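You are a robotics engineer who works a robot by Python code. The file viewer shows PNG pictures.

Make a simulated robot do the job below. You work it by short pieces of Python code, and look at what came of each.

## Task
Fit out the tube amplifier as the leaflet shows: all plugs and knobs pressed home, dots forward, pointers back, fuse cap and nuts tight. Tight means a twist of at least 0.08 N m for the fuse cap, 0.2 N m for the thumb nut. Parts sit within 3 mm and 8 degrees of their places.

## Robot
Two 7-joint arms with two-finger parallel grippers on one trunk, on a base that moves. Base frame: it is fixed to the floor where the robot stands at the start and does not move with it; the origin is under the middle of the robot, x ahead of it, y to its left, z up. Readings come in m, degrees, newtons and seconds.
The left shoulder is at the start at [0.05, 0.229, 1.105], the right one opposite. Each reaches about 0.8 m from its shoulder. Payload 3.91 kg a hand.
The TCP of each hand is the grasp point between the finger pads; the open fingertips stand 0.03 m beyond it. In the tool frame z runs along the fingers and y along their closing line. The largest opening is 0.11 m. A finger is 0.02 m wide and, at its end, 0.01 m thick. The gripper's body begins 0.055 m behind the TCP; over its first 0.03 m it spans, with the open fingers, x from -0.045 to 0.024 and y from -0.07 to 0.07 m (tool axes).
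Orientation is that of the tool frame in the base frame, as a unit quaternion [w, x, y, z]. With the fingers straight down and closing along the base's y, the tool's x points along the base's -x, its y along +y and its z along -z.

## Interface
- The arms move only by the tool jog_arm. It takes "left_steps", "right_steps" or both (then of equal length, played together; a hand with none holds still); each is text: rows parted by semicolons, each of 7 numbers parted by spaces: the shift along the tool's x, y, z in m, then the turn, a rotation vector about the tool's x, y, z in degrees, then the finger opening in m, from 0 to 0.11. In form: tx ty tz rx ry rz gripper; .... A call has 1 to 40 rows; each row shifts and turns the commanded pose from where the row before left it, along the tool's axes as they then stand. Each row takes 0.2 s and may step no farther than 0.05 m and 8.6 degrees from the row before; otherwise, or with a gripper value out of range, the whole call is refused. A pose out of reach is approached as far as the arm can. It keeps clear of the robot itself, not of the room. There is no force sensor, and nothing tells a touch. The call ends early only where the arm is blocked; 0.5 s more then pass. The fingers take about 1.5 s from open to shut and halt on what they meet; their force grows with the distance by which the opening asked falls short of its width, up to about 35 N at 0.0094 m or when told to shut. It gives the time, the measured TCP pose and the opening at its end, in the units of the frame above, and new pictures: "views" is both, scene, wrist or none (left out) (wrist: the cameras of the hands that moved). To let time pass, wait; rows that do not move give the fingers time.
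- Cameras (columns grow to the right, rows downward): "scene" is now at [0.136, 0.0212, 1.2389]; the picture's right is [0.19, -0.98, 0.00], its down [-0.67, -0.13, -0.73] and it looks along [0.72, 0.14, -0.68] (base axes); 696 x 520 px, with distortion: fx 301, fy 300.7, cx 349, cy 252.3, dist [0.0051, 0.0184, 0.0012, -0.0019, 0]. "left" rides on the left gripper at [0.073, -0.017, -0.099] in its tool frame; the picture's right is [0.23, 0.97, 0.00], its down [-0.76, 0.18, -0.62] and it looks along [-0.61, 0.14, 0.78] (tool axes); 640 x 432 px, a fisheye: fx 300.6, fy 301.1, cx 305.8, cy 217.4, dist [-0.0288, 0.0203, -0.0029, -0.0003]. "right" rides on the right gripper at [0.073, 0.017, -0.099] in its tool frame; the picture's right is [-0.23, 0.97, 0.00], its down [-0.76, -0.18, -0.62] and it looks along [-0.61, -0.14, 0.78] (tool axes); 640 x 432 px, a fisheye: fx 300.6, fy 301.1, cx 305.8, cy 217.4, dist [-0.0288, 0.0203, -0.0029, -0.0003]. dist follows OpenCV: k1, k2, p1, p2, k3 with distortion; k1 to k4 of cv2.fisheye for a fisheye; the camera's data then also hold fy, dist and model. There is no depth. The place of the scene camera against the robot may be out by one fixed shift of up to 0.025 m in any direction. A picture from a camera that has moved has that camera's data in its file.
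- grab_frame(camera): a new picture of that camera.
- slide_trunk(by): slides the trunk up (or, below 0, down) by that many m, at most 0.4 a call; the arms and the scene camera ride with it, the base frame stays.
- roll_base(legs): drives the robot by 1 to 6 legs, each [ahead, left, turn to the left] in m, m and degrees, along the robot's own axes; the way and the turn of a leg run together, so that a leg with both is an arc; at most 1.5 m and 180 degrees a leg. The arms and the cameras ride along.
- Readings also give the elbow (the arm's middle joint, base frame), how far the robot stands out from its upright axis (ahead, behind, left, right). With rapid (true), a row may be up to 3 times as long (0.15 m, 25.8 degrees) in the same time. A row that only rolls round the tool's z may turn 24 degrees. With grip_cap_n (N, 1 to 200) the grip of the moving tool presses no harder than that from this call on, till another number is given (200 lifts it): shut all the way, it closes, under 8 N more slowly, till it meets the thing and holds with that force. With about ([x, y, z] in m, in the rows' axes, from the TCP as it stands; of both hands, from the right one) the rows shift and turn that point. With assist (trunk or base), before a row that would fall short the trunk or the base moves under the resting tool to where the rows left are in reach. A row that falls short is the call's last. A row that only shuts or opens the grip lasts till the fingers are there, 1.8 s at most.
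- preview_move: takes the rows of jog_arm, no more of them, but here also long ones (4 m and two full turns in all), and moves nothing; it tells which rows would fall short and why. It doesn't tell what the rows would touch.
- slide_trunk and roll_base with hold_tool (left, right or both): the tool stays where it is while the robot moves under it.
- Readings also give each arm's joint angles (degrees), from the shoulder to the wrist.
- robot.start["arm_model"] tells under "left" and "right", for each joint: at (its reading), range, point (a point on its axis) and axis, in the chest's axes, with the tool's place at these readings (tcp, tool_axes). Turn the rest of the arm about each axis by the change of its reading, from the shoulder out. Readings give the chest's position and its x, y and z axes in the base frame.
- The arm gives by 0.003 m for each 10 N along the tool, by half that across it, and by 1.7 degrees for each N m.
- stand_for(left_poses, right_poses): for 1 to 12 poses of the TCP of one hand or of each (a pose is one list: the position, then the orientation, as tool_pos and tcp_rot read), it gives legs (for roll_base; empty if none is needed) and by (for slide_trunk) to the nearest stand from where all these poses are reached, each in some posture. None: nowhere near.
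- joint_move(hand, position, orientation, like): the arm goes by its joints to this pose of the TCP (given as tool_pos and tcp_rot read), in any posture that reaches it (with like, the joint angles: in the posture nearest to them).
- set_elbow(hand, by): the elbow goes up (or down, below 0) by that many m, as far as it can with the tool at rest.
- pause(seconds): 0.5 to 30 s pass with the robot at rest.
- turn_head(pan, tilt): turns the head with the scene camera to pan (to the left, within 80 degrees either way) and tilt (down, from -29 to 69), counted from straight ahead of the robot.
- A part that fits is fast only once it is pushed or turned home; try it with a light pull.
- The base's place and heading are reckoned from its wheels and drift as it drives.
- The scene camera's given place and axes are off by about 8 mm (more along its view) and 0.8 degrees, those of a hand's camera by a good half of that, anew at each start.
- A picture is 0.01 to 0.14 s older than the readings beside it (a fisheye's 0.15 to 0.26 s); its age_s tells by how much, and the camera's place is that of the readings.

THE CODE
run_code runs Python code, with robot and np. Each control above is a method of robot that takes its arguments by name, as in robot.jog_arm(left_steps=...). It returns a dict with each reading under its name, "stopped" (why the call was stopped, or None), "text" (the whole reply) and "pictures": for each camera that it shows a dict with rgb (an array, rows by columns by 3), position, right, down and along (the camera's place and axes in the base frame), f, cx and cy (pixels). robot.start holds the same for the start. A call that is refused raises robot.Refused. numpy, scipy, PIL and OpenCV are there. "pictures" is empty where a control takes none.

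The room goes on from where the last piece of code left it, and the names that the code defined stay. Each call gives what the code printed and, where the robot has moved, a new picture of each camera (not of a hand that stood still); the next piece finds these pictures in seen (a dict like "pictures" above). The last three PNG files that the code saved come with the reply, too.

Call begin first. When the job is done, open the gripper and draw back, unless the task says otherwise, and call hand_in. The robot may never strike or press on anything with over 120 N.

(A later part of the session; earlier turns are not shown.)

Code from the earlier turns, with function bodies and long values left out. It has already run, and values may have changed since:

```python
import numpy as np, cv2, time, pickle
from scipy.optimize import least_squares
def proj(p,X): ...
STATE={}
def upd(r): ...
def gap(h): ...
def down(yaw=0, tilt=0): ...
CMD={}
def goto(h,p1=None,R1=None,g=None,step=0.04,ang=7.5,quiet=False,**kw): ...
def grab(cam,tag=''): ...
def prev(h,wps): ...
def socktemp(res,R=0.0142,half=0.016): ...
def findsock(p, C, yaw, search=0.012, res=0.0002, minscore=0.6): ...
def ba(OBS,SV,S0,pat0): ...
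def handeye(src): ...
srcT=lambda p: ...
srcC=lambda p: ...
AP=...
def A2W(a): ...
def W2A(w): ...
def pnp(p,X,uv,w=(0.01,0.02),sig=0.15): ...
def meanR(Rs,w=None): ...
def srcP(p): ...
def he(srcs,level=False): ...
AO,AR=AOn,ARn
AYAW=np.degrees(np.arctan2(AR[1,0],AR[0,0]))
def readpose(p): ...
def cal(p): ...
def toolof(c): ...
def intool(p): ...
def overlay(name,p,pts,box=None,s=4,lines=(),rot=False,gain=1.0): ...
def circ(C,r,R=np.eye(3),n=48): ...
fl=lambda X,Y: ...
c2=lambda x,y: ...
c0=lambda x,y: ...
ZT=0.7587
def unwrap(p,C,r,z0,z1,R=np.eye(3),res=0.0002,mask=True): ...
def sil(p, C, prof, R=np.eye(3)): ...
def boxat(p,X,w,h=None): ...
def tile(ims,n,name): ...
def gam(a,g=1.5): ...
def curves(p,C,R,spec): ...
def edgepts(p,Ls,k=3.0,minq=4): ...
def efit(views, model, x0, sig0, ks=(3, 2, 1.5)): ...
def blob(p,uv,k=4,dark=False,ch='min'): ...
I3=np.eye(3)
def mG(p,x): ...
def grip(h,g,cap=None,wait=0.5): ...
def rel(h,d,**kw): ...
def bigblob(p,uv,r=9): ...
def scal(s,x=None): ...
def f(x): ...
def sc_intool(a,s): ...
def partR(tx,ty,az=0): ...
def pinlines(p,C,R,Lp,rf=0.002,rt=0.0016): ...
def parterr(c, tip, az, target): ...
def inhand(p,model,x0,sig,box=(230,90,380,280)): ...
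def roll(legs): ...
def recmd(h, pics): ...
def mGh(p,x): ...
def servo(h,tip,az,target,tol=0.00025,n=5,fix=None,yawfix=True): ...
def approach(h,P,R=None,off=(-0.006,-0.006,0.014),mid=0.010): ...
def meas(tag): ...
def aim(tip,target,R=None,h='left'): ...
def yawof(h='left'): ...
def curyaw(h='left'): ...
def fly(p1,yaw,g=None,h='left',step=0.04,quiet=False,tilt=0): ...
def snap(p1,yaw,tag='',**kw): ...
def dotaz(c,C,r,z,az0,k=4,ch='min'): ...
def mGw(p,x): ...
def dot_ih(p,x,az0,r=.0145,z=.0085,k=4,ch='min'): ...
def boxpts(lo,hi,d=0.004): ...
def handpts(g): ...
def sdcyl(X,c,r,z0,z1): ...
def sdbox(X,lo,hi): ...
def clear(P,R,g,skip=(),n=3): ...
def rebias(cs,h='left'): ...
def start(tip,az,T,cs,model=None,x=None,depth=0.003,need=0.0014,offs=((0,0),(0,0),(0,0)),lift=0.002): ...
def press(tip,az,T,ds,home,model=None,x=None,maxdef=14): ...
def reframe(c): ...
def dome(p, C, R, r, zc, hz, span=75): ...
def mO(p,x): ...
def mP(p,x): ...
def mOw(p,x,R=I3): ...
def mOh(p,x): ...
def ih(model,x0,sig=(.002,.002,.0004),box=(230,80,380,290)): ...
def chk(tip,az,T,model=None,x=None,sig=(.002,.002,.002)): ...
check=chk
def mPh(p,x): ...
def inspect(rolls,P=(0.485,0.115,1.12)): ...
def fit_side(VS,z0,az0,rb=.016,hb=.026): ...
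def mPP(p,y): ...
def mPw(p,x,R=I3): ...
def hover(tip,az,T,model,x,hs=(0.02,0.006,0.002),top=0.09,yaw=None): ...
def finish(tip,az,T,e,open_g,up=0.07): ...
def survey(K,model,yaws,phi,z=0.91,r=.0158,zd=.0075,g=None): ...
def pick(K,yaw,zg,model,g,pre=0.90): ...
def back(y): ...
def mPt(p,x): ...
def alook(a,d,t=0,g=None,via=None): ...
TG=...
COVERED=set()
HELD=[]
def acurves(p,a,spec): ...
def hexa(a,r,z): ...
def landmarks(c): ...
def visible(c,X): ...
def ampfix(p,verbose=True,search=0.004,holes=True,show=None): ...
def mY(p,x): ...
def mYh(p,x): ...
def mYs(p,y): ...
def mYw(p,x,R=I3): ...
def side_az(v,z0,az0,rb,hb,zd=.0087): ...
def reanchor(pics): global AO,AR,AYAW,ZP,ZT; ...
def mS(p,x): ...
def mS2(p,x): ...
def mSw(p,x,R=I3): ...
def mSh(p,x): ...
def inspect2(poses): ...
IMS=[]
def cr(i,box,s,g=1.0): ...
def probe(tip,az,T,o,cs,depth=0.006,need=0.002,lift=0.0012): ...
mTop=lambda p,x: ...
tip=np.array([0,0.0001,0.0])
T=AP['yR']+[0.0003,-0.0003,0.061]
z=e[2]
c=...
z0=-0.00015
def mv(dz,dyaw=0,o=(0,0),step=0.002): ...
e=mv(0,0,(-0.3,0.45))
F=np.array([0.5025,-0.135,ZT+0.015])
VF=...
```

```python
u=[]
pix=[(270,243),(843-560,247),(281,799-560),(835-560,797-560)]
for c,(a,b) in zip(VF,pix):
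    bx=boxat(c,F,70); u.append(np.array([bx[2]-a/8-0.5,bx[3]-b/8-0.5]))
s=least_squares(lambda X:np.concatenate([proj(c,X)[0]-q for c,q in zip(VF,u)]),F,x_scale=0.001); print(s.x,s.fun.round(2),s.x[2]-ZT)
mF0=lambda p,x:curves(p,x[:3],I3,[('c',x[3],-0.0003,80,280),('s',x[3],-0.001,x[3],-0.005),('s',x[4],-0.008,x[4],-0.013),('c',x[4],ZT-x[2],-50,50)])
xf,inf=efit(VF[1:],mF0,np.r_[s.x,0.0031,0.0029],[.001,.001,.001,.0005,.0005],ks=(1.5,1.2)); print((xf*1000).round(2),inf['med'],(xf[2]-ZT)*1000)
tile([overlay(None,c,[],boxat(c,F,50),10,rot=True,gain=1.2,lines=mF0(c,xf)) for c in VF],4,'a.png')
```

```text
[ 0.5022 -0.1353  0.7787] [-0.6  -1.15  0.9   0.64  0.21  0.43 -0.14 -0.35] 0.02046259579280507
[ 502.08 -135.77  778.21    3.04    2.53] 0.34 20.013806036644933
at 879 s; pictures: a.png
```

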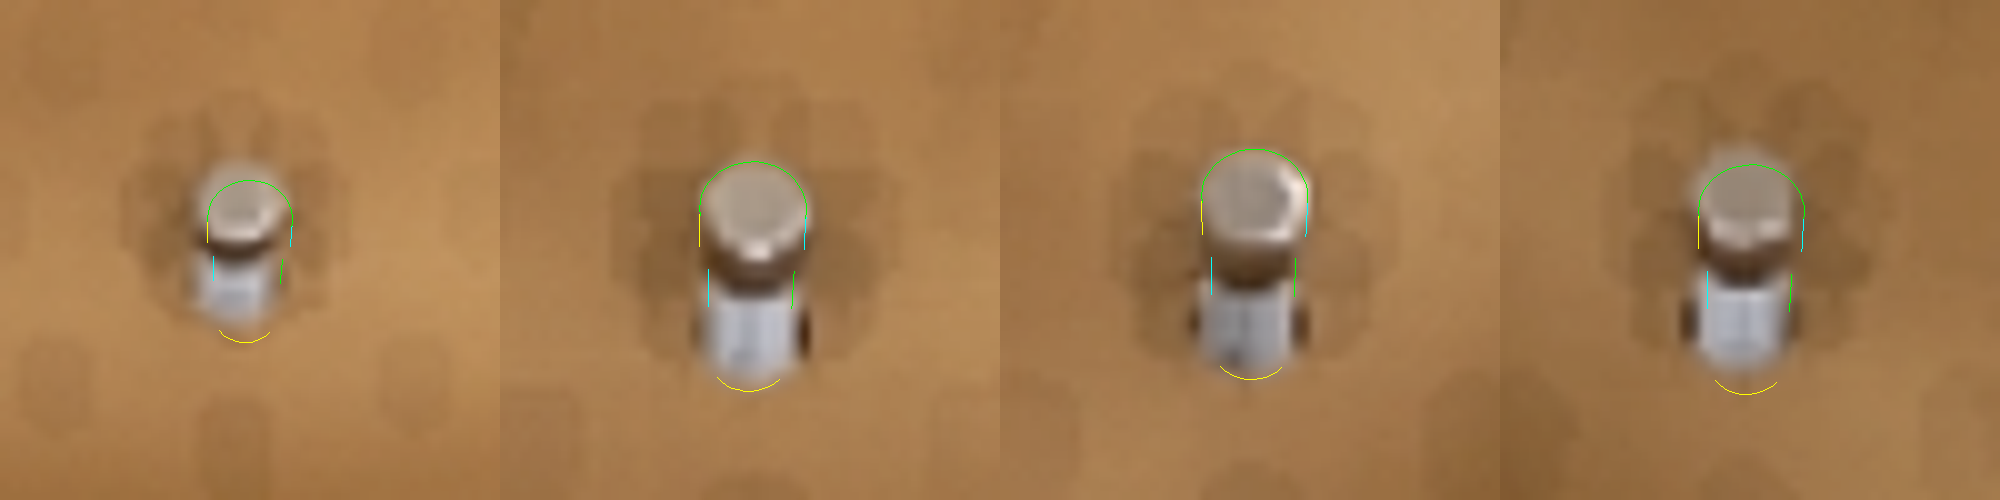

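```python
print(down(0,15).round(2))
gp=np.array([0.002,0.0002,0.026])
for t in (0,15,25,35):
    row=[]
    for d in range(-60,100,15):
        R=down(AYAW+d,t); P=A2W(TG['fuse']+[0,0,0.016])-R@gp; cl=clear(P,R,0.034,skip=['fuseh'],n=1)[0]; row.append('%d:%.0f%s'%(d,cl[0],cl[2]))
    print(t,row)
R=down(-30,15); prev('left',[(xf[:3]-[0,0,0.004]-R@gp,R)])
R=down(AYAW+20,15); prev('left',[([0.55,0.1,1.0],down(0,15)),(A2W(TG['fuse']+[0,0,0.1])-R@gp,R),(A2W(TG['fuse']+[0,0,0.01])-R@gp,R)])
```

```text
[[-0.97  0.    0.26]
 [ 0.    1.    0.  ]
 [-0.26  0.   -0.97]]
0 ['-60:-8r2', '-45:-8r2', '-30:-8r2', '-15:-8r2', '0:-3r2', '15:2postR', '30:-4postR', '45:-5postR', '60:-3r2', '75:-8r2', '90:-8r2']
15 ['-60:-6r2', '-45:-3r2', '-30:0r2', '-15:9r2', '0:20r2', '15:24postR', '30:16postR', '45:4postR', '60:-4postR', '75:-3postR', '90:-3postR']
25 ['-60:-3r2', '-45:2r2', '-30:10yR', '-15:16yR', '0:24chassis', '15:24chassis', '30:24chassis', '45:20postR', '60:5postR', '75:-4postR', '90:-3postR']
35 ['-60:1r2', '-45:-2yR', '-30:2yR', '-15:14yR', '0:24chassis', '15:24chassis', '30:24chassis', '45:24chassis', '60:22postR', '75:6postR', '90:-4postR']
every row is in reach
every row is in reach
at 879 s; pictures: scene
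```

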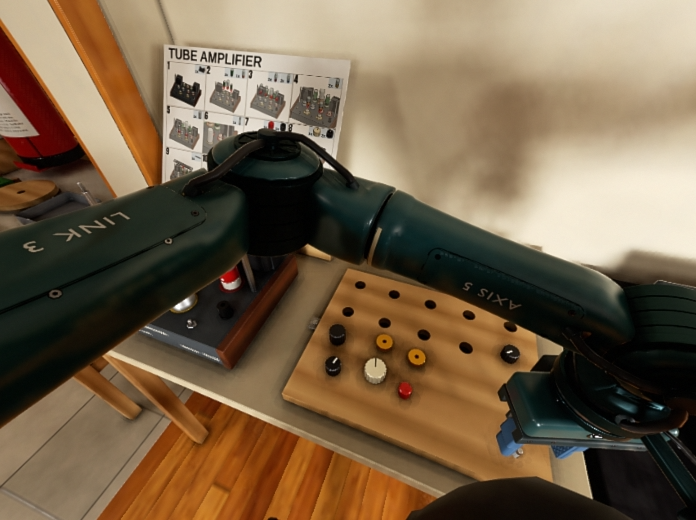

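```python
Ft=xf[:3].copy(); VL=[]
for yw in (10,-60):
    R=down(yw,35); P=Ft+[0,0,0.015]-R@np.array([0.012,0,0.03]); print(clear(P,R,0.05,n=2))
    goto('left',P+[0,0,0.0],R,g=0.05,quiet=True,step=0.02); upd(robot.pause(seconds=0.6)); VL.append(cal(grab('left'))); print(STATE['left_joint angles'])
tile([overlay(None,c,[],boxat(c,Ft-[0,0,.008],70),10,rot=True,gain=1.2,lines=mF0(c,xf)) for c in VL],4,'a.png')
```

```text
[(np.float64(36.2), 'finger', 'tray'), (np.float64(74.3), 'cam', 'tray')]
[73.4, -23.5, -105.1, 95.2, -132.6, 106.4, -50.7]
[(np.float64(36.2), 'finger', 'tray'), (np.float64(74.3), 'cam', 'tray')]
[88.9, -3.1, -113.8, 115.6, -138.8, 56.5, -101.5]
at 884 s; pictures: scene, left, a.png
```

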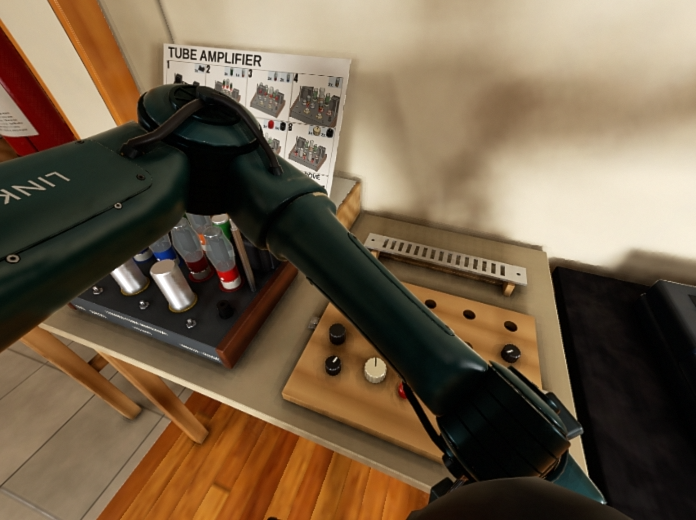

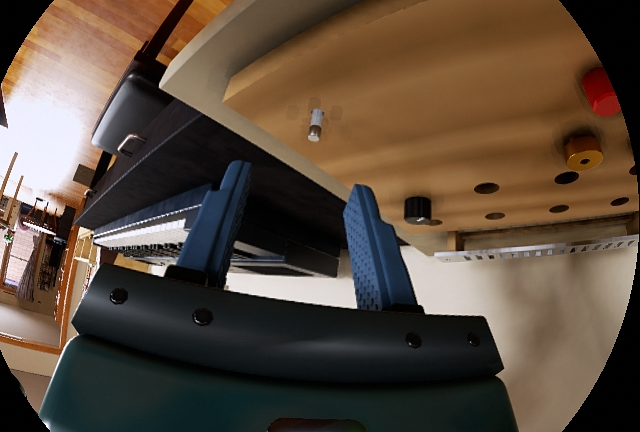

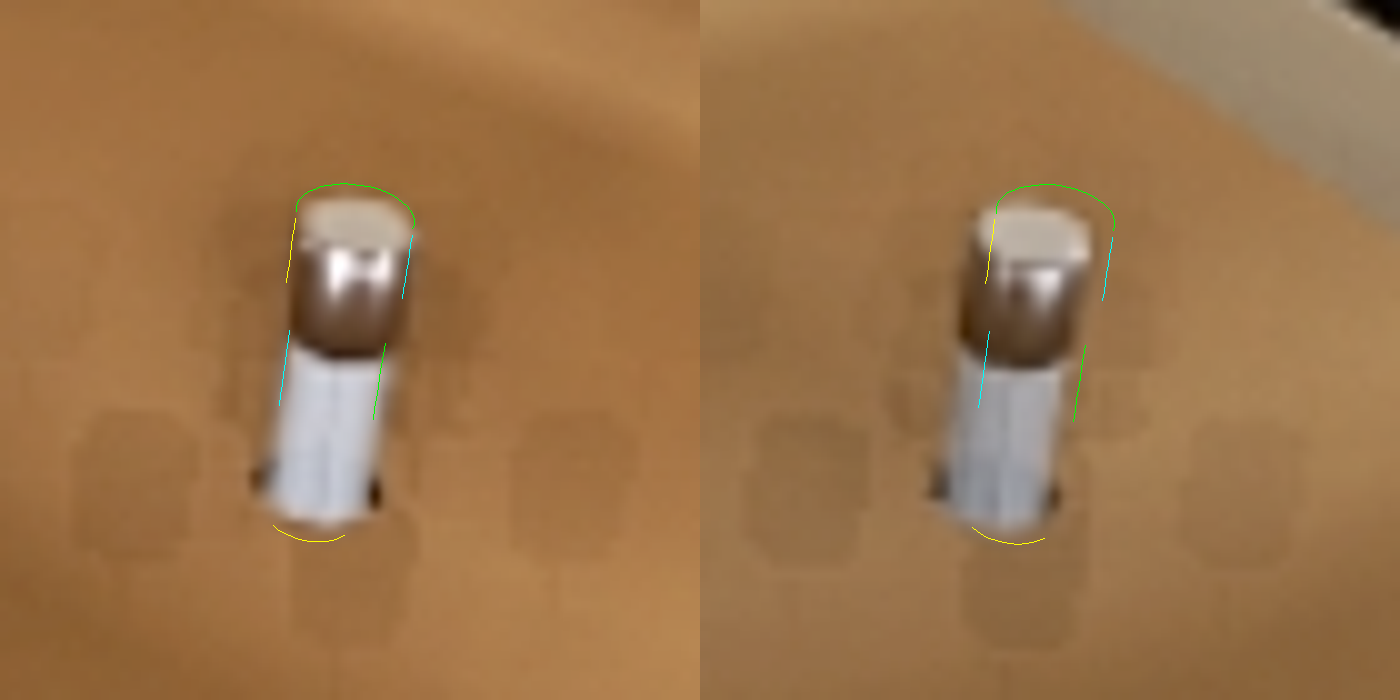

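```python
def mF(p,x,R=I3,L=0.017,low=True):
    sp=[('c',.003,-0.0003,85,275),('s',.00305,-0.001,.00305,-0.0055),('c',.0031,-0.006,-55,55)]
    if low: sp+=[('s',.0028,-0.008,.0028,-L+0.003)]
    return curves(p,x[:3],R,sp)
xs=[]
for c in VF[1:]+VL:
    xx,inf=efit([c],mF,Ft-[0,0,.0012],[.001,.001,.001],ks=(3,2,1.2)); xs.append(xx); print((xx*1000).round(2),inf['med'])
Ft,inf=efit(VF[1:]+VL,mF,np.mean(xs,0),[.001,.001,.001],ks=(3,2,1.5)); print(Ft,inf['med'],Ft[2]-ZT)
R=down(-10,15); gp=np.array([0.003,0.0002,0.0265]); Pg=Ft-[0,0,0.004]-R@gp
goto('left',Pg+[0,0,0.02],R,g=0.024,quiet=True,step=0.02); goto('left',Pg,R,quiet=True,step=0.005)
Rf=R.T.copy()   # fuse axes in the tool frame
mFh=lambda p,x:mF(p,x,Rf)
BOXF=(270,130,340,215); IMS.clear()
def ihf(model,x0,sig=(.001,.001,.001),box=None,s=8,ks=(3,2,1.2)):
    upd(robot.pause(seconds=0.5)); p=grab('left'); v=intool(p); x,inf=efit([v],model,x0,sig,ks=ks)
    IMS.append(overlay(None,v,[],box or BOXF,s,lines=model(v,x),rot=True,gain=1.4)); print('in hand',(x*1000).round(2),inf['med'],'gap',gap('left')); return p,x
x0=R.T@(Ft-Pg); print(x0*1000)
p,x=ihf(mFh,x0); tile(IMS,3,'a.png')
```

```text
[ 502.75 -136.12  777.02] 0.17
[ 501.32 -133.88  781.79] 0.21
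[ 503.59 -134.68  776.99] 0.26
[ 498.01 -137.35  779.89] 0.21
[ 500.6  -131.98  779.08] 0.19
[ 0.5026 -0.136   0.7771] 0.42 0.018862588109697542
[ 1.9647  0.2    22.6363]
in hand [ 1.6   1.3  22.07] 0.16 gap 0.0245
at 888 s; pictures: scene, left, a.png
```

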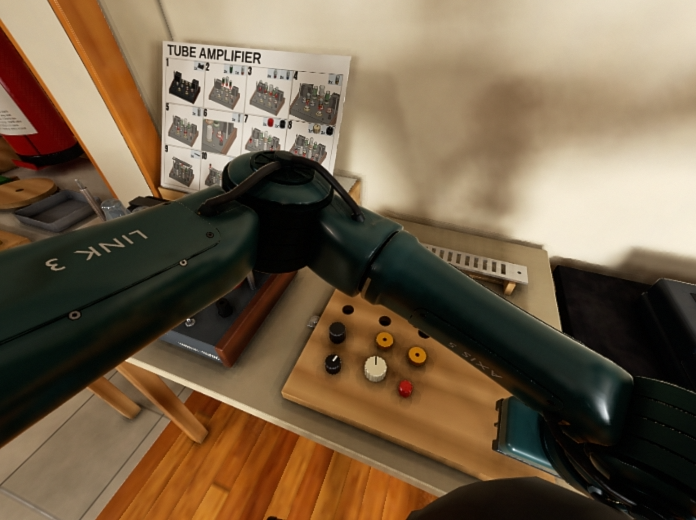

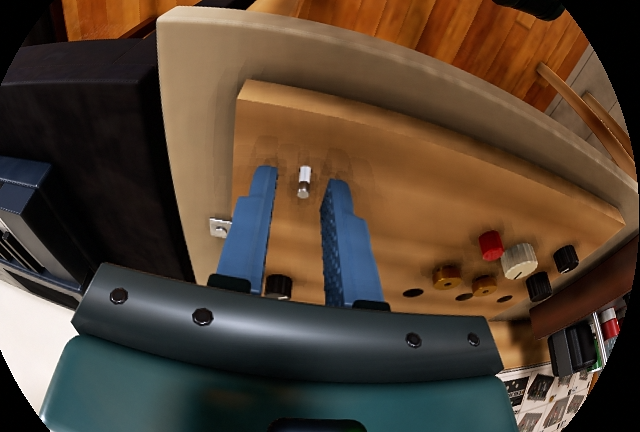

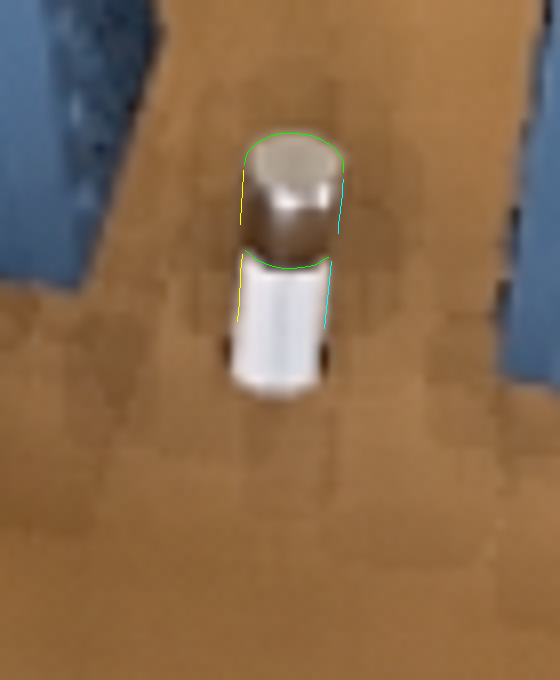

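```python
rel('left',R@np.array([0,0.0011,0]),g=0.014,quiet=True,step=0.002); p,x=ihf(mFh,x-[0,.001,0])
if abs(x[1]-0.0002)>0.0006:
    rel('left',R@np.array([0,x[1]-0.0002,0]),quiet=True,step=0.002); p,x=ihf(mFh,[x[0],0.0002,x[2]])
grip('left',0.0,cap=15,wait=1.4); p,x=ihf(mFh,x)
rel('left',[0,0,0.008],step=0.002,quiet=True); p,x=ihf(mFh,x)
rel('left',[0,0,0.017],step=0.003,quiet=True); p,x=ihf(mFh,x)
tile(IMS[1:],5,'a.png')
```

```text
in hand [ 1.63  0.34 22.19] 0.21 gap 0.0142
gap 0.0052
in hand [-7.35  2.06 36.17] 0.34 gap 0.0052
in hand [-7.3   2.08 36.54] 0.32 gap 0.0052
in hand [-7.47  2.05 36.56] 0.32 gap 0.0052
at 896 s; pictures: scene, left
```

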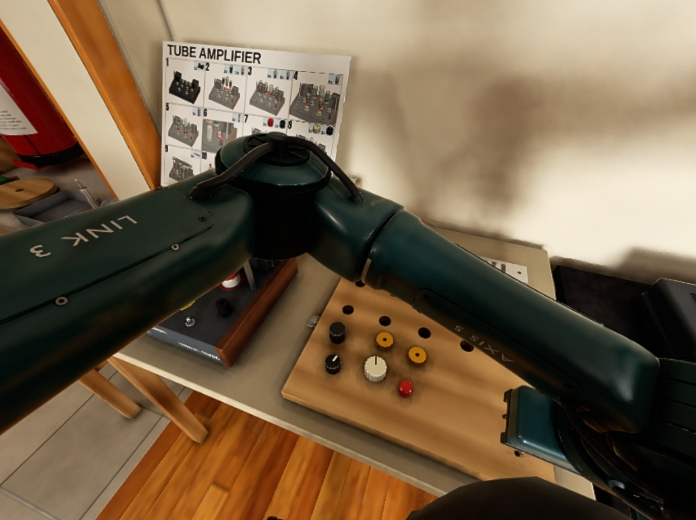

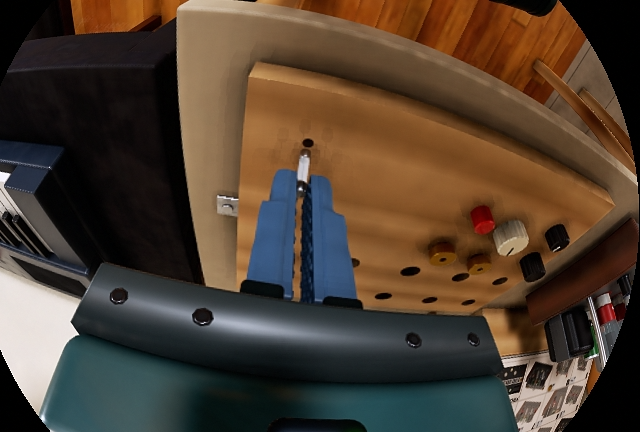

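```python
xt=np.array([0.00163,0.0002,0.02219])
rel('left',[0,0,0.06],step=0.01,quiet=True); upd(robot.pause(seconds=0.5)); p=grab('left'); v=intool(p)
def mFb(p,x,R=None,L=0.032):
    R=Rf if R is None else R
    return curves(p,x[:3],R,[('c',.0031,0.0002,-70,70),('s',.0031,0.001,.0031,0.0055),('c',.003,0.006,-55,55),('s',.0028,0.008,.0028,0.018),('c',.0031,L-0.006,-40,40)])
xb0=xt-Rf[:,2]*0.032; print(xb0*1000)
tile([overlay(None,v,[],(280,135,330,210),12,rot=True,gain=1.3),overlay(None,v,[],(280,135,330,210),12,rot=True,gain=1.3,lines=mFb(v,xb0))],2,'a.png')
```

```text
[ 9.9122  0.2    53.0996]
at 898 s; pictures: scene, left, a.png
```

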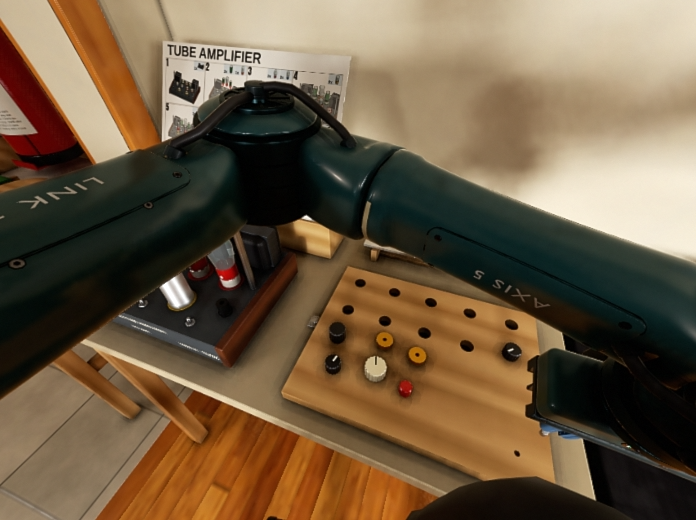

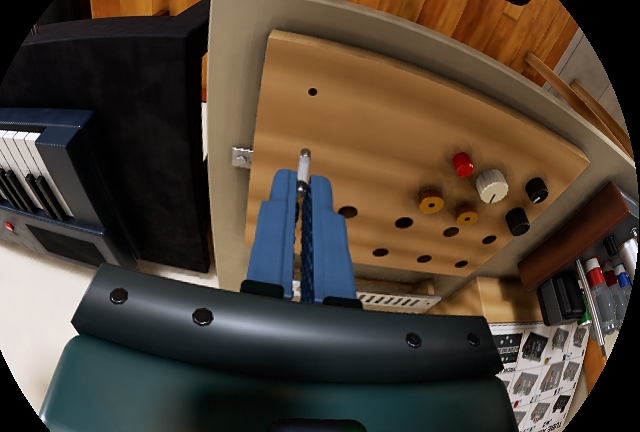

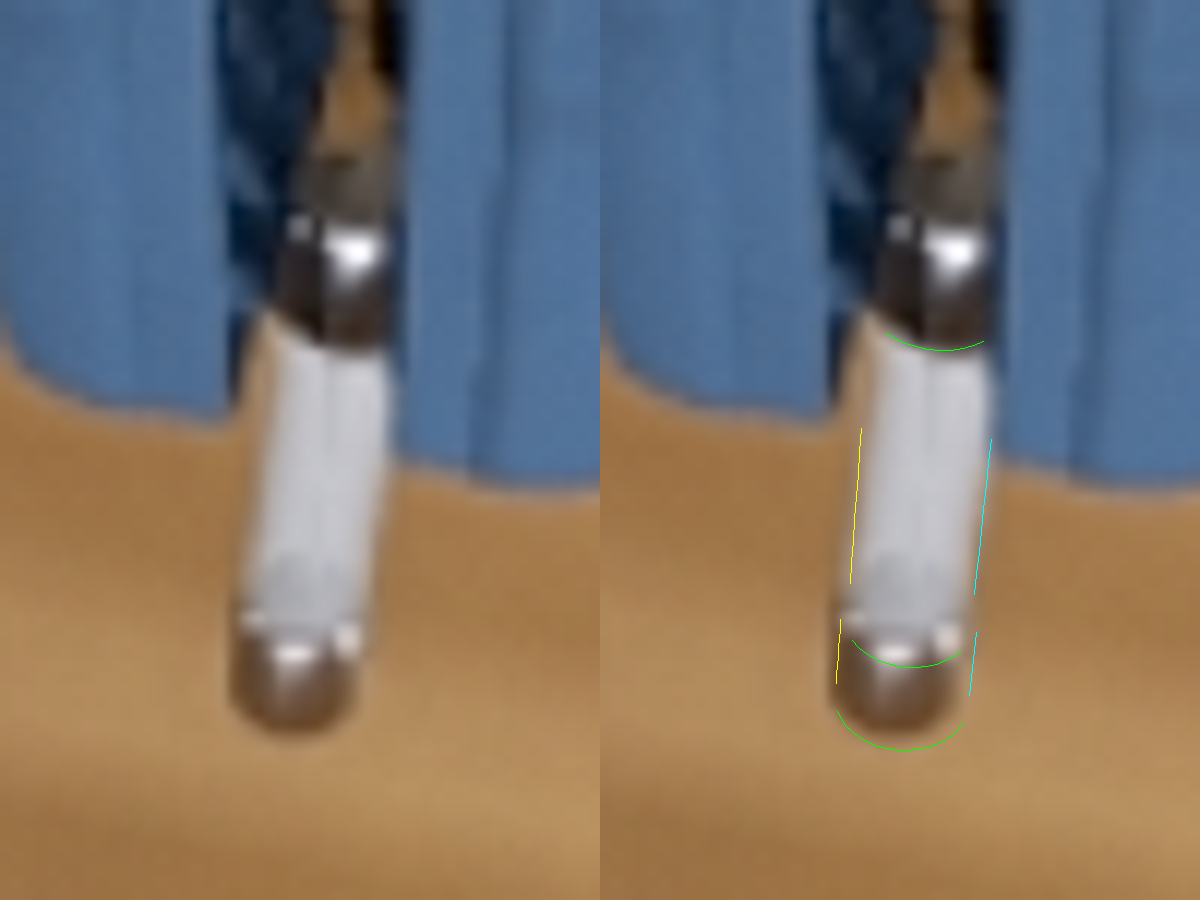

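```python
tip=np.array([0.0099,0.0005,0.0530]); HELD[:]=[([-.003,-.004,.02],[.014,.004,.054])]
rel('left',[0,0,0.98-CMD['left'][0][2]],quiet=True,step=0.03)
az=15; R=down(AYAW+az,15); T=TG['fuse']+[0,0,0.0078]
goto('left',[0.55,0.12,1.0],down(0,15),quiet=True,step=0.03)
P=aim(tip,T+[0,0,0.13],R); print(P,clear(P,R,0.006))
goto('left',[P[0]-0.03,P[1],1.0],R,quiet=True,step=0.03); goto('left',P,R,quiet=True,step=0.03)
cs=[]
for hh in (0.04,0.01,0.003):
    P=aim(tip,T+[0,0,hh],R); print(clear(P,R,0.006,n=2)); goto('left',P,R,quiet=True,step=0.012); p,c,e=check(tip,az,T); cs.append(c)
    if hh==0.04: rebias(cs)
print(p['q'],c['n'],c['rms'])
tile([overlay(None,c,[],(270,100,340,200),8,rot=True,gain=1.8,lines=acurves(c,TG['fuse'],[('c',.00913,.00776,-180,180),('c',.0035,.00776,-180,180)])) for c in cs],3,'a.png')
```

```text
[0.6026 0.2979 1.0055] [(np.float64(49.8), 'finger', 'postR'), (np.float64(71.0), 'finger', 'r2'), (np.float64(101.7), 'finger', 'r1')]
[(np.float64(32.6), 'finger', 'r2'), (np.float64(37.6), 'finger', 'postR')]
tip-target mm [-0.85  0.2  39.44] yaw err -0.77 lean [-14.05  -3.78] | cmd-actual z 0.5
rebias [-0.53  0.31 -0.54]
[(np.float64(25.8), 'body', 'postR'), (np.float64(32.0), 'finger', 'fuseh')]
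tip-target mm [-0.44  0.06 10.29] yaw err -0.72 lean [-13.99  -3.74] | cmd-actual z -0.3
[(np.float64(25.0), 'finger', 'fuseh'), (np.float64(25.5), 'body', 'postR')]
tip-target mm [-0.23  0.1   3.07] yaw err -0.76 lean [-13.97  -3.79] | cmd-actual z -0.1
[83.3, 71.6, -90.4, 129.5, -109.3, 79.9, -114.8] 180 0.18442475943592365
at 909 s; pictures: scene, left, a.png
```

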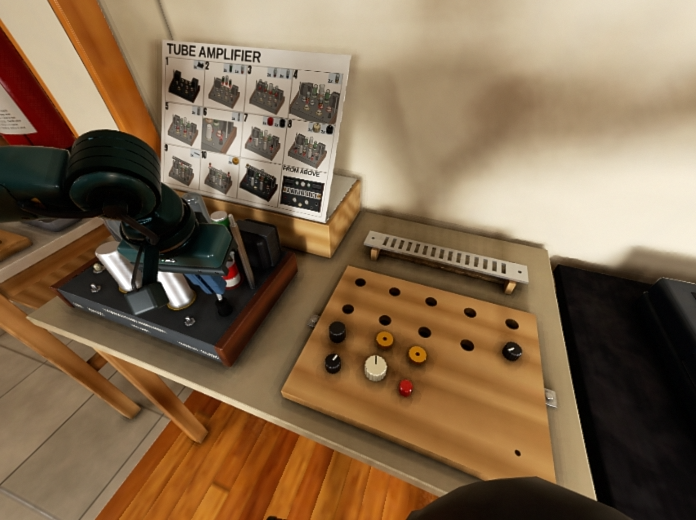

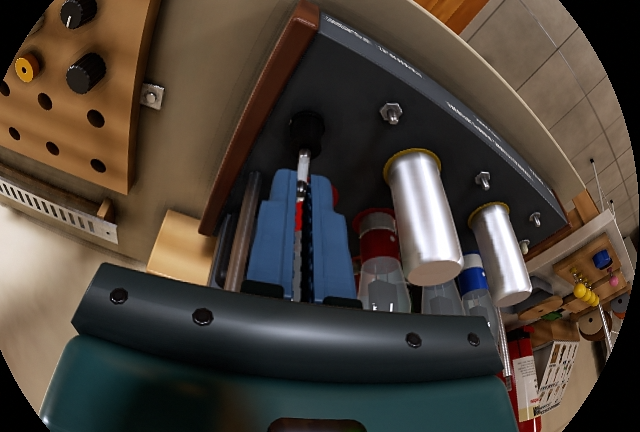

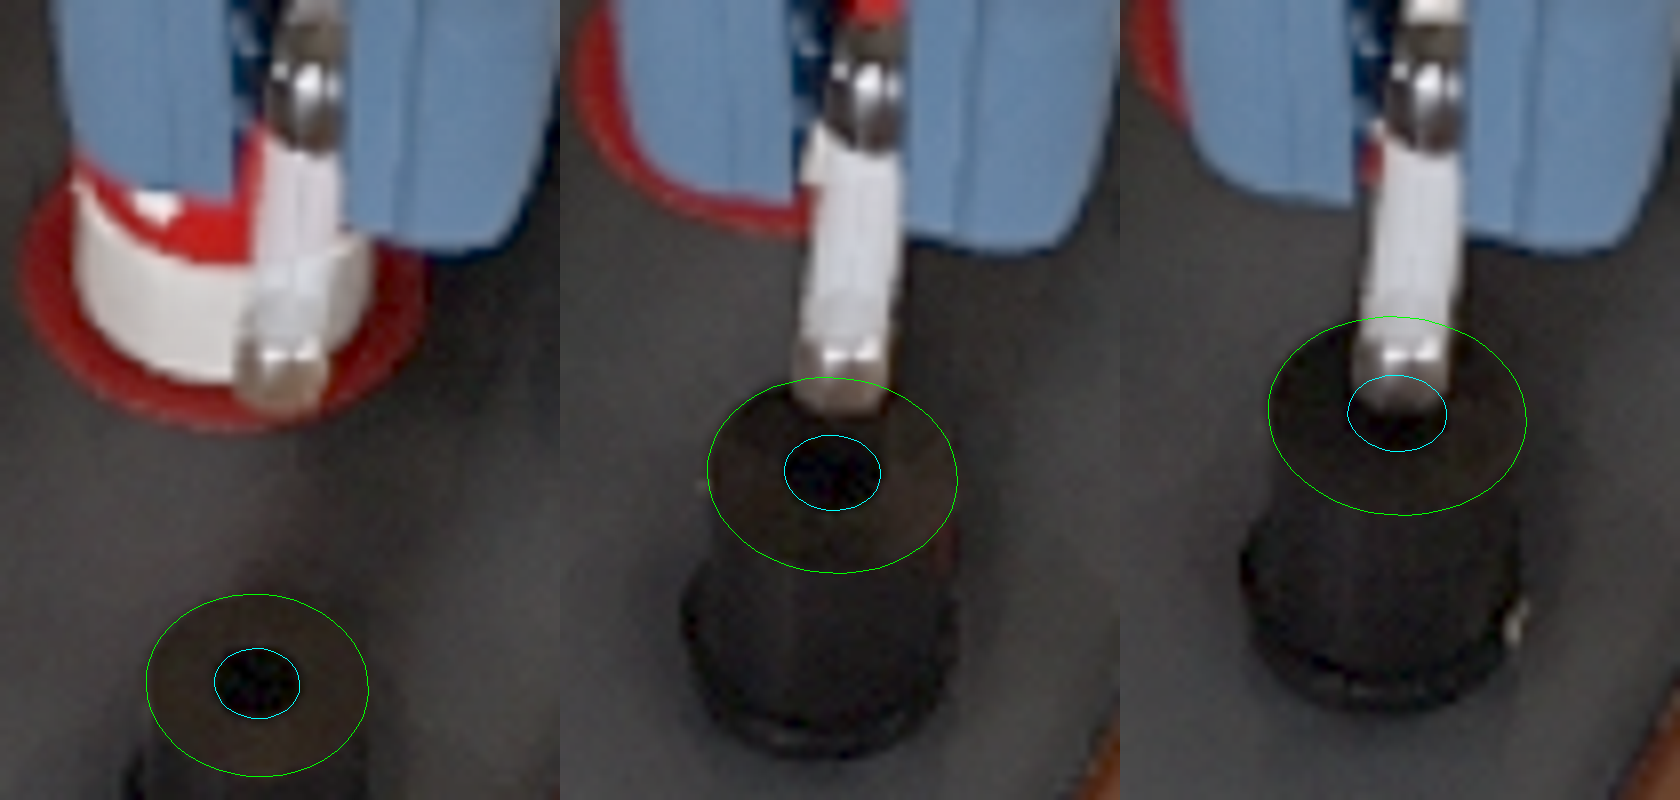

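```python
cs2=[]
for hh in (0.0005,-0.0015,-0.003):
    goto('left',aim(tip,T+[0.0001,0,hh],R),R,quiet=True,step=0.001); p,c,e=check(tip,az,T); cs2.append(c)
    if e[2]-hh>0.0016: break
tile([overlay(None,c,[],(275,115,335,205),9,rot=True,gain=1.8,lines=acurves(c,TG['fuse'],[('c',.0035,.00776,-180,180)])) for c in cs2],3,'a.png')
```

```text
tip-target mm [-0.25  0.28 -0.34] yaw err -0.71 lean [-13.87  -3.81] | cmd-actual z 0.8
tip-target mm [-0.29 -0.73 -2.18] yaw err -0.72 lean [-13.84  -3.82] | cmd-actual z 0.7
tip-target mm [ 0.18 -0.53 -3.87] yaw err -0.75 lean [-13.88  -3.78] | cmd-actual z 0.8
at 913 s; pictures: scene, left, a.png
```

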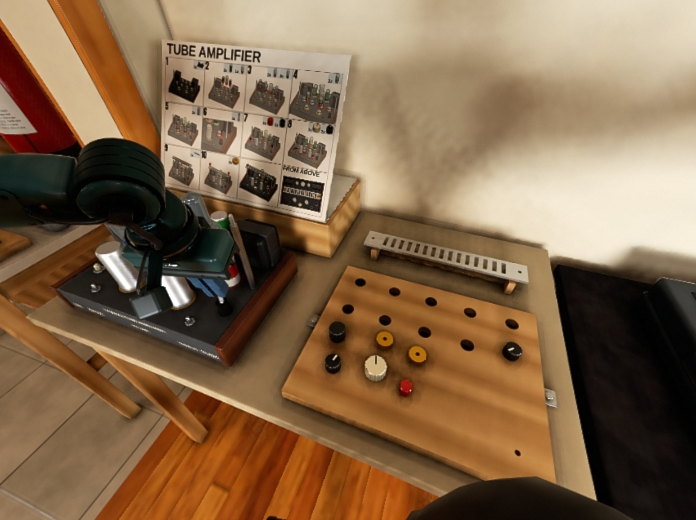

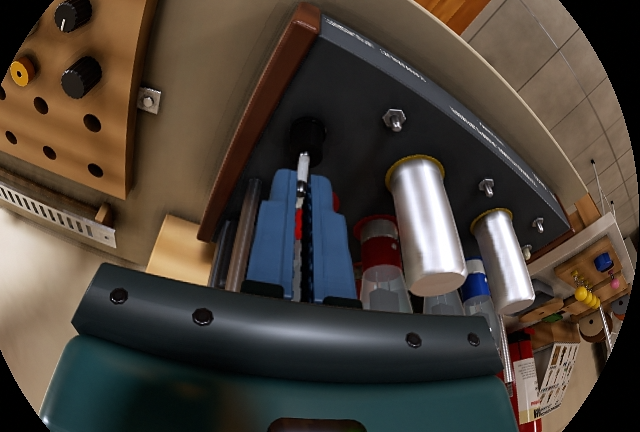

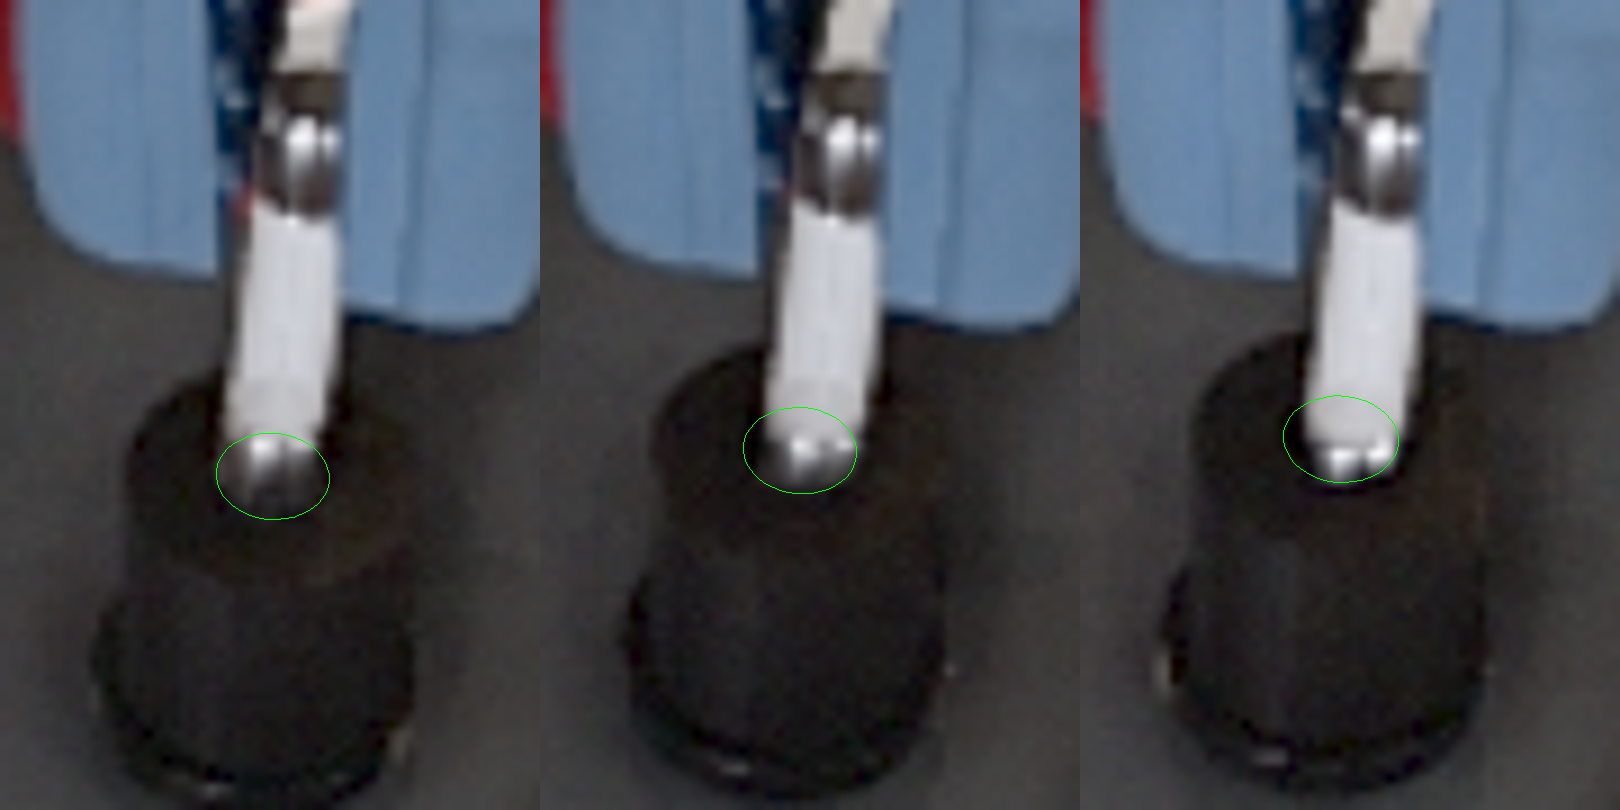

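```python
cs2=[]; COVERED.add('fuse')
for hh in (-0.008,-0.012,-0.015,-0.0175,-0.0195):
    goto('left',aim(tip,T+[0.0001,0,hh],R),R,quiet=True,step=0.0015); p,c,e=check(tip,az,T); cs2.append(c)
    if e[2]-hh>0.0016: break
tile([overlay(None,c,[],(275,125,335,215),6,rot=True,gain=1.8,lines=acurves(c,TG['fuse'],[('c',.009,.00776,-180,180)])) for c in cs2],5,'a.png')
```

```text
tip-target mm [-0.08 -0.25 -8.27] yaw err -0.75 lean [-13.92  -3.77] | cmd-actual z 0.2
tip-target mm [  0.07  -0.11 -11.29] yaw err -0.73 lean [-13.81  -3.73] | cmd-actual z -0.7
tip-target mm [ -0.11  -0.05 -14.06] yaw err -0.73 lean [-13.98  -3.75] | cmd-actual z -1.0
tip-target mm [ -0.66  -0.15 -17.06] yaw err -0.70 lean [-13.91  -3.68] | cmd-actual z -0.5
tip-target mm [ -0.83  -0.41 -18.23] yaw err -0.71 lean [-13.82  -3.85] | cmd-actual z -1.3
at 919 s; pictures: scene, left, a.png
```

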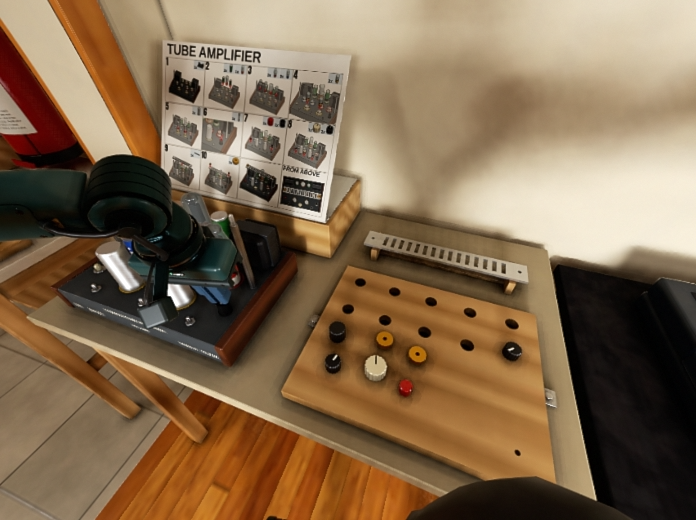

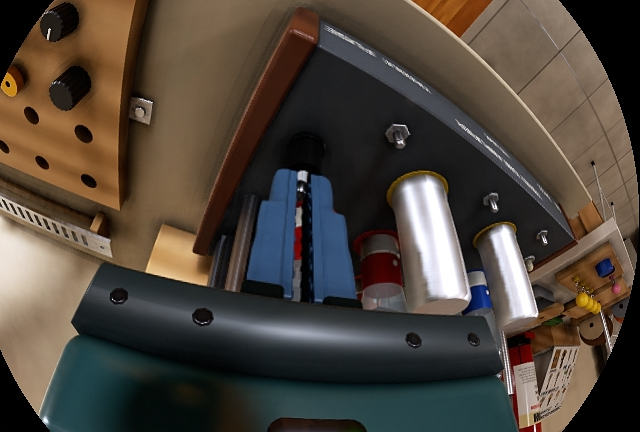

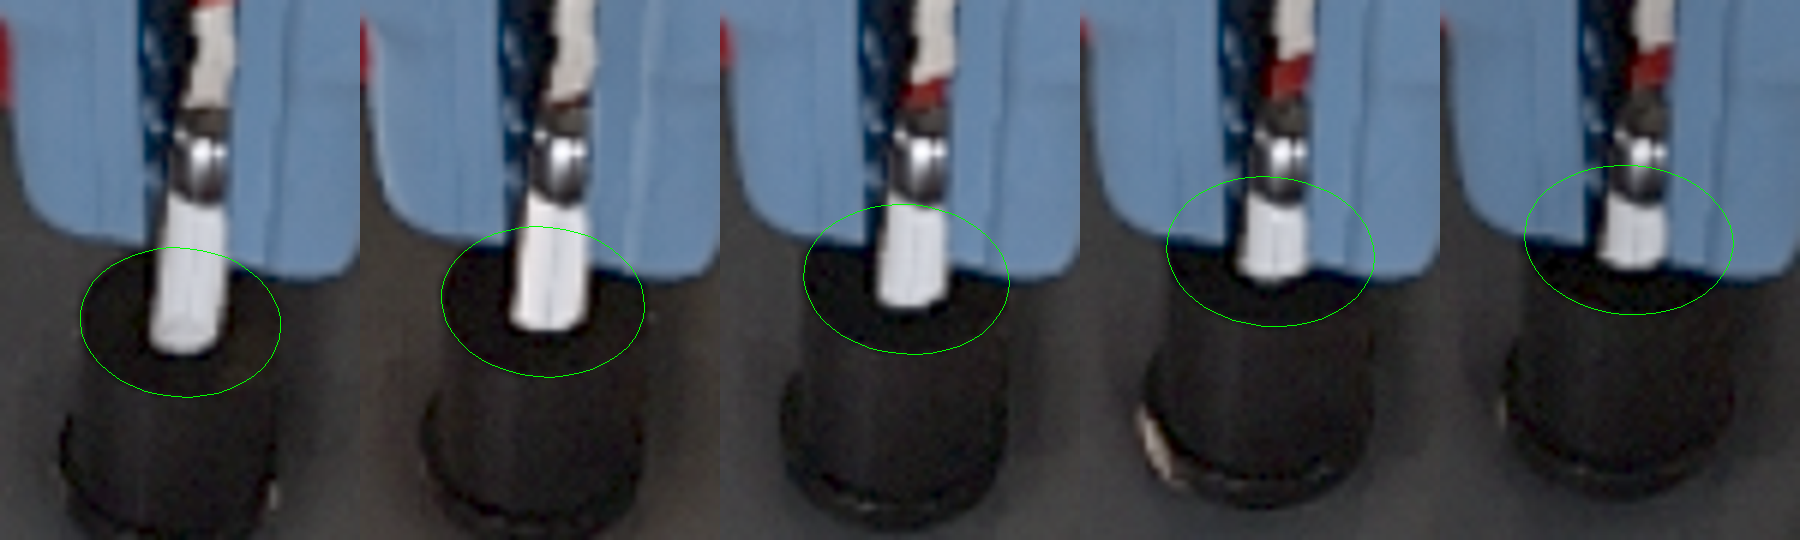

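```python
cs2=[]
for hh in (-0.021,-0.0225,-0.024):
    goto('left',aim(tip,T+[0.0002,0,hh],R),R,quiet=True,step=0.001); p,c,e=check(tip,az,T); cs2.append(c)
    if e[2]-hh>0.0026: break
tile([overlay(None,c,[],(275,135,335,215),8,rot=True,gain=1.8,lines=acurves(c,TG['fuse'],[('c',.009,.00776,-180,180)])) for c in cs2],5,'a.png')
```

```text
tip-target mm [ -0.85  -0.49 -18.22] yaw err -0.73 lean [-13.88  -3.87] | cmd-actual z -2.8
at 920 s; pictures: scene, a.png
```

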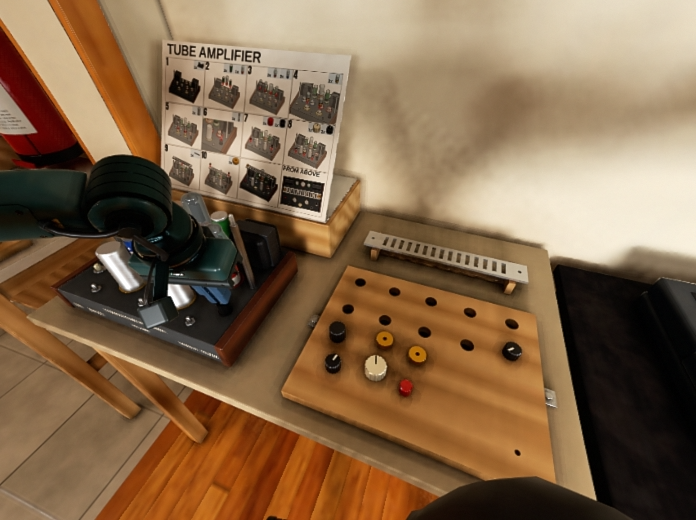

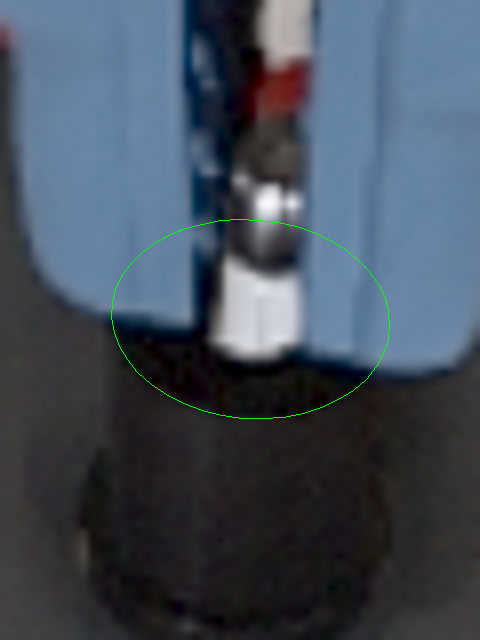

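```python
cs2=[]
for hh in (-0.0228,-0.0243,-0.0182,-0.0165):
    goto('left',aim(tip,T+[-0.0004,-0.0003,hh],R),R,quiet=True,step=0.001,tol=14); p,c,e=check(tip,az,T); cs2.append(c)
tile([overlay(None,c,[],(275,135,335,215),7,rot=True,gain=1.8,lines=acurves(c,TG['fuse'],[('c',.009,.00776,-180,180)])) for c in cs2],5,'a.png')
```

```text
tip-target mm [ -0.19  -0.44 -19.57] yaw err -0.59 lean [-14.49  -3.95] | cmd-actual z -3.2
tip-target mm [ -0.3   -0.53 -20.96] yaw err -0.66 lean [-14.52  -3.73] | cmd-actual z -3.3
tip-target mm [ -0.71  -0.45 -18.9 ] yaw err -0.60 lean [-14.28  -3.63] | cmd-actual z 0.7
tip-target mm [ -0.86  -0.43 -17.97] yaw err -0.60 lean [-14.14  -3.57] | cmd-actual z 1.5
at 926 s; pictures: scene, a.png
```

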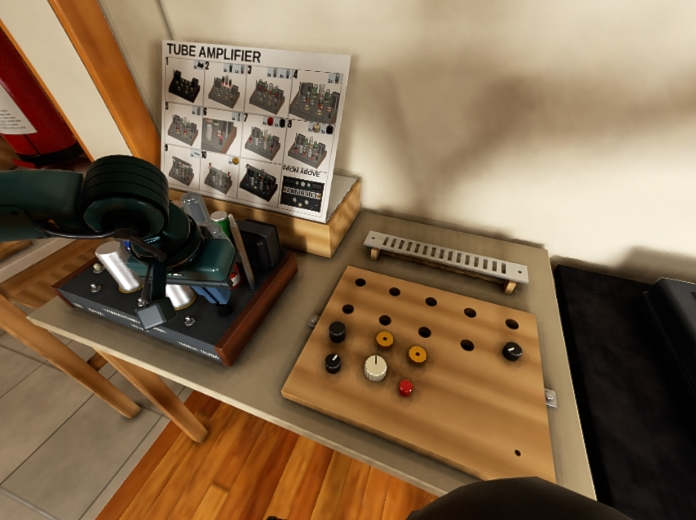

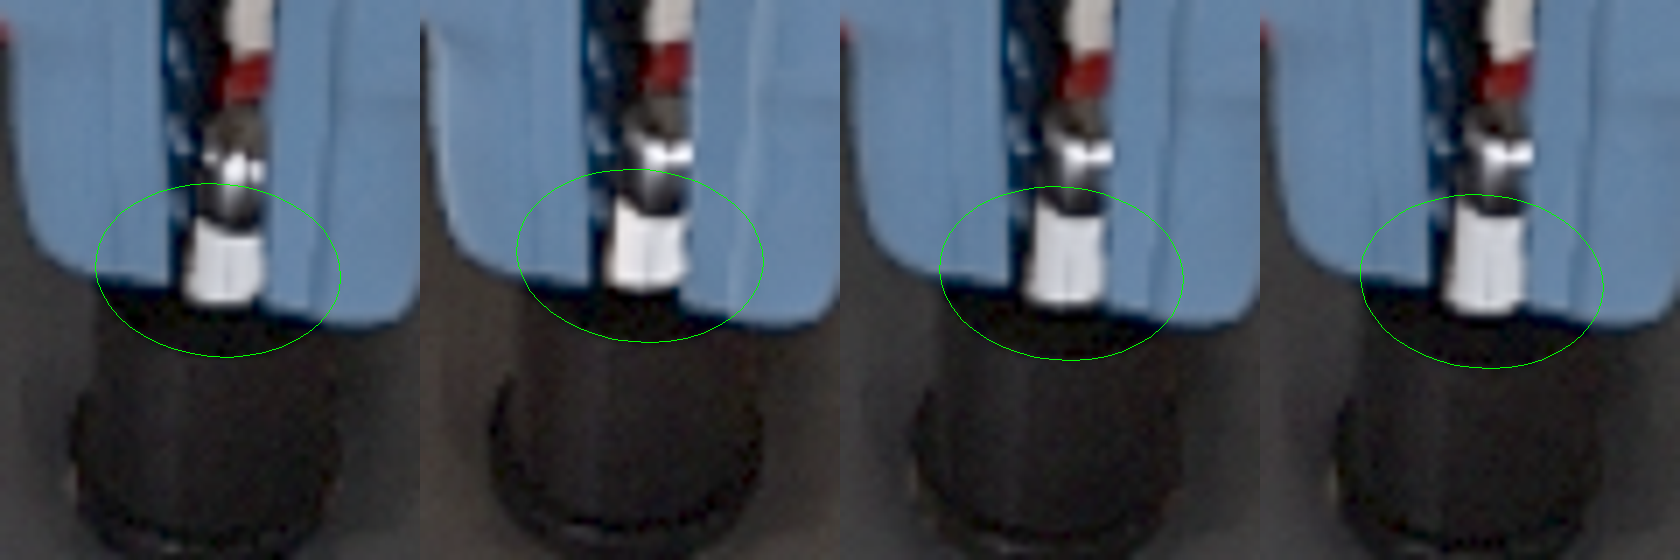

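```python
goto('left',aim(tip,T+[-0.0004,-0.0003,-0.0205],R),R,quiet=True,step=0.001,tol=14)
grip('left',0.016,wait=1.0); HELD.clear(); p,c,e=check(tip,az,T)
rel('left',[0,0,0.02],g=0.03,step=0.005,quiet=True); p,c2,e=check(tip,az,T)
mFa=lambda p,x:mF(p,np.r_[A2W([TG['fuse'][0]+x[0],TG['fuse'][1]+x[1],x[2]])],AR,L=0.014)
for q in (c,c2): print((efit([q],mFa,[0,0,0.021],[.0003,.0003,.002],ks=(4,2,1.2))[0]*1000).round(2))
tile([overlay(None,q,[],boxat(q,A2W(T+[0,0,.005]),70),9,rot=True,gain=1.8,lines=acurves(q,TG['fuse'],[('c',.009,.00776,-180,180),('c',.003,.021,-180,180)])) for q in (c,c2)],5,'a.png')
```

```text
gap 0.0163
tip-target mm [ -0.29  -0.2  -21.22] yaw err -0.55 lean [-14.23  -3.59] | cmd-actual z 0.7
tip-target mm [-0.57 -0.4  -1.06] yaw err -0.55 lean [-14.26  -3.59] | cmd-actual z 0.5
[-1.59 -1.16 21.4 ]
[-2.38 -1.47 22.73]
at 931 s; pictures: scene, left, a.png
```

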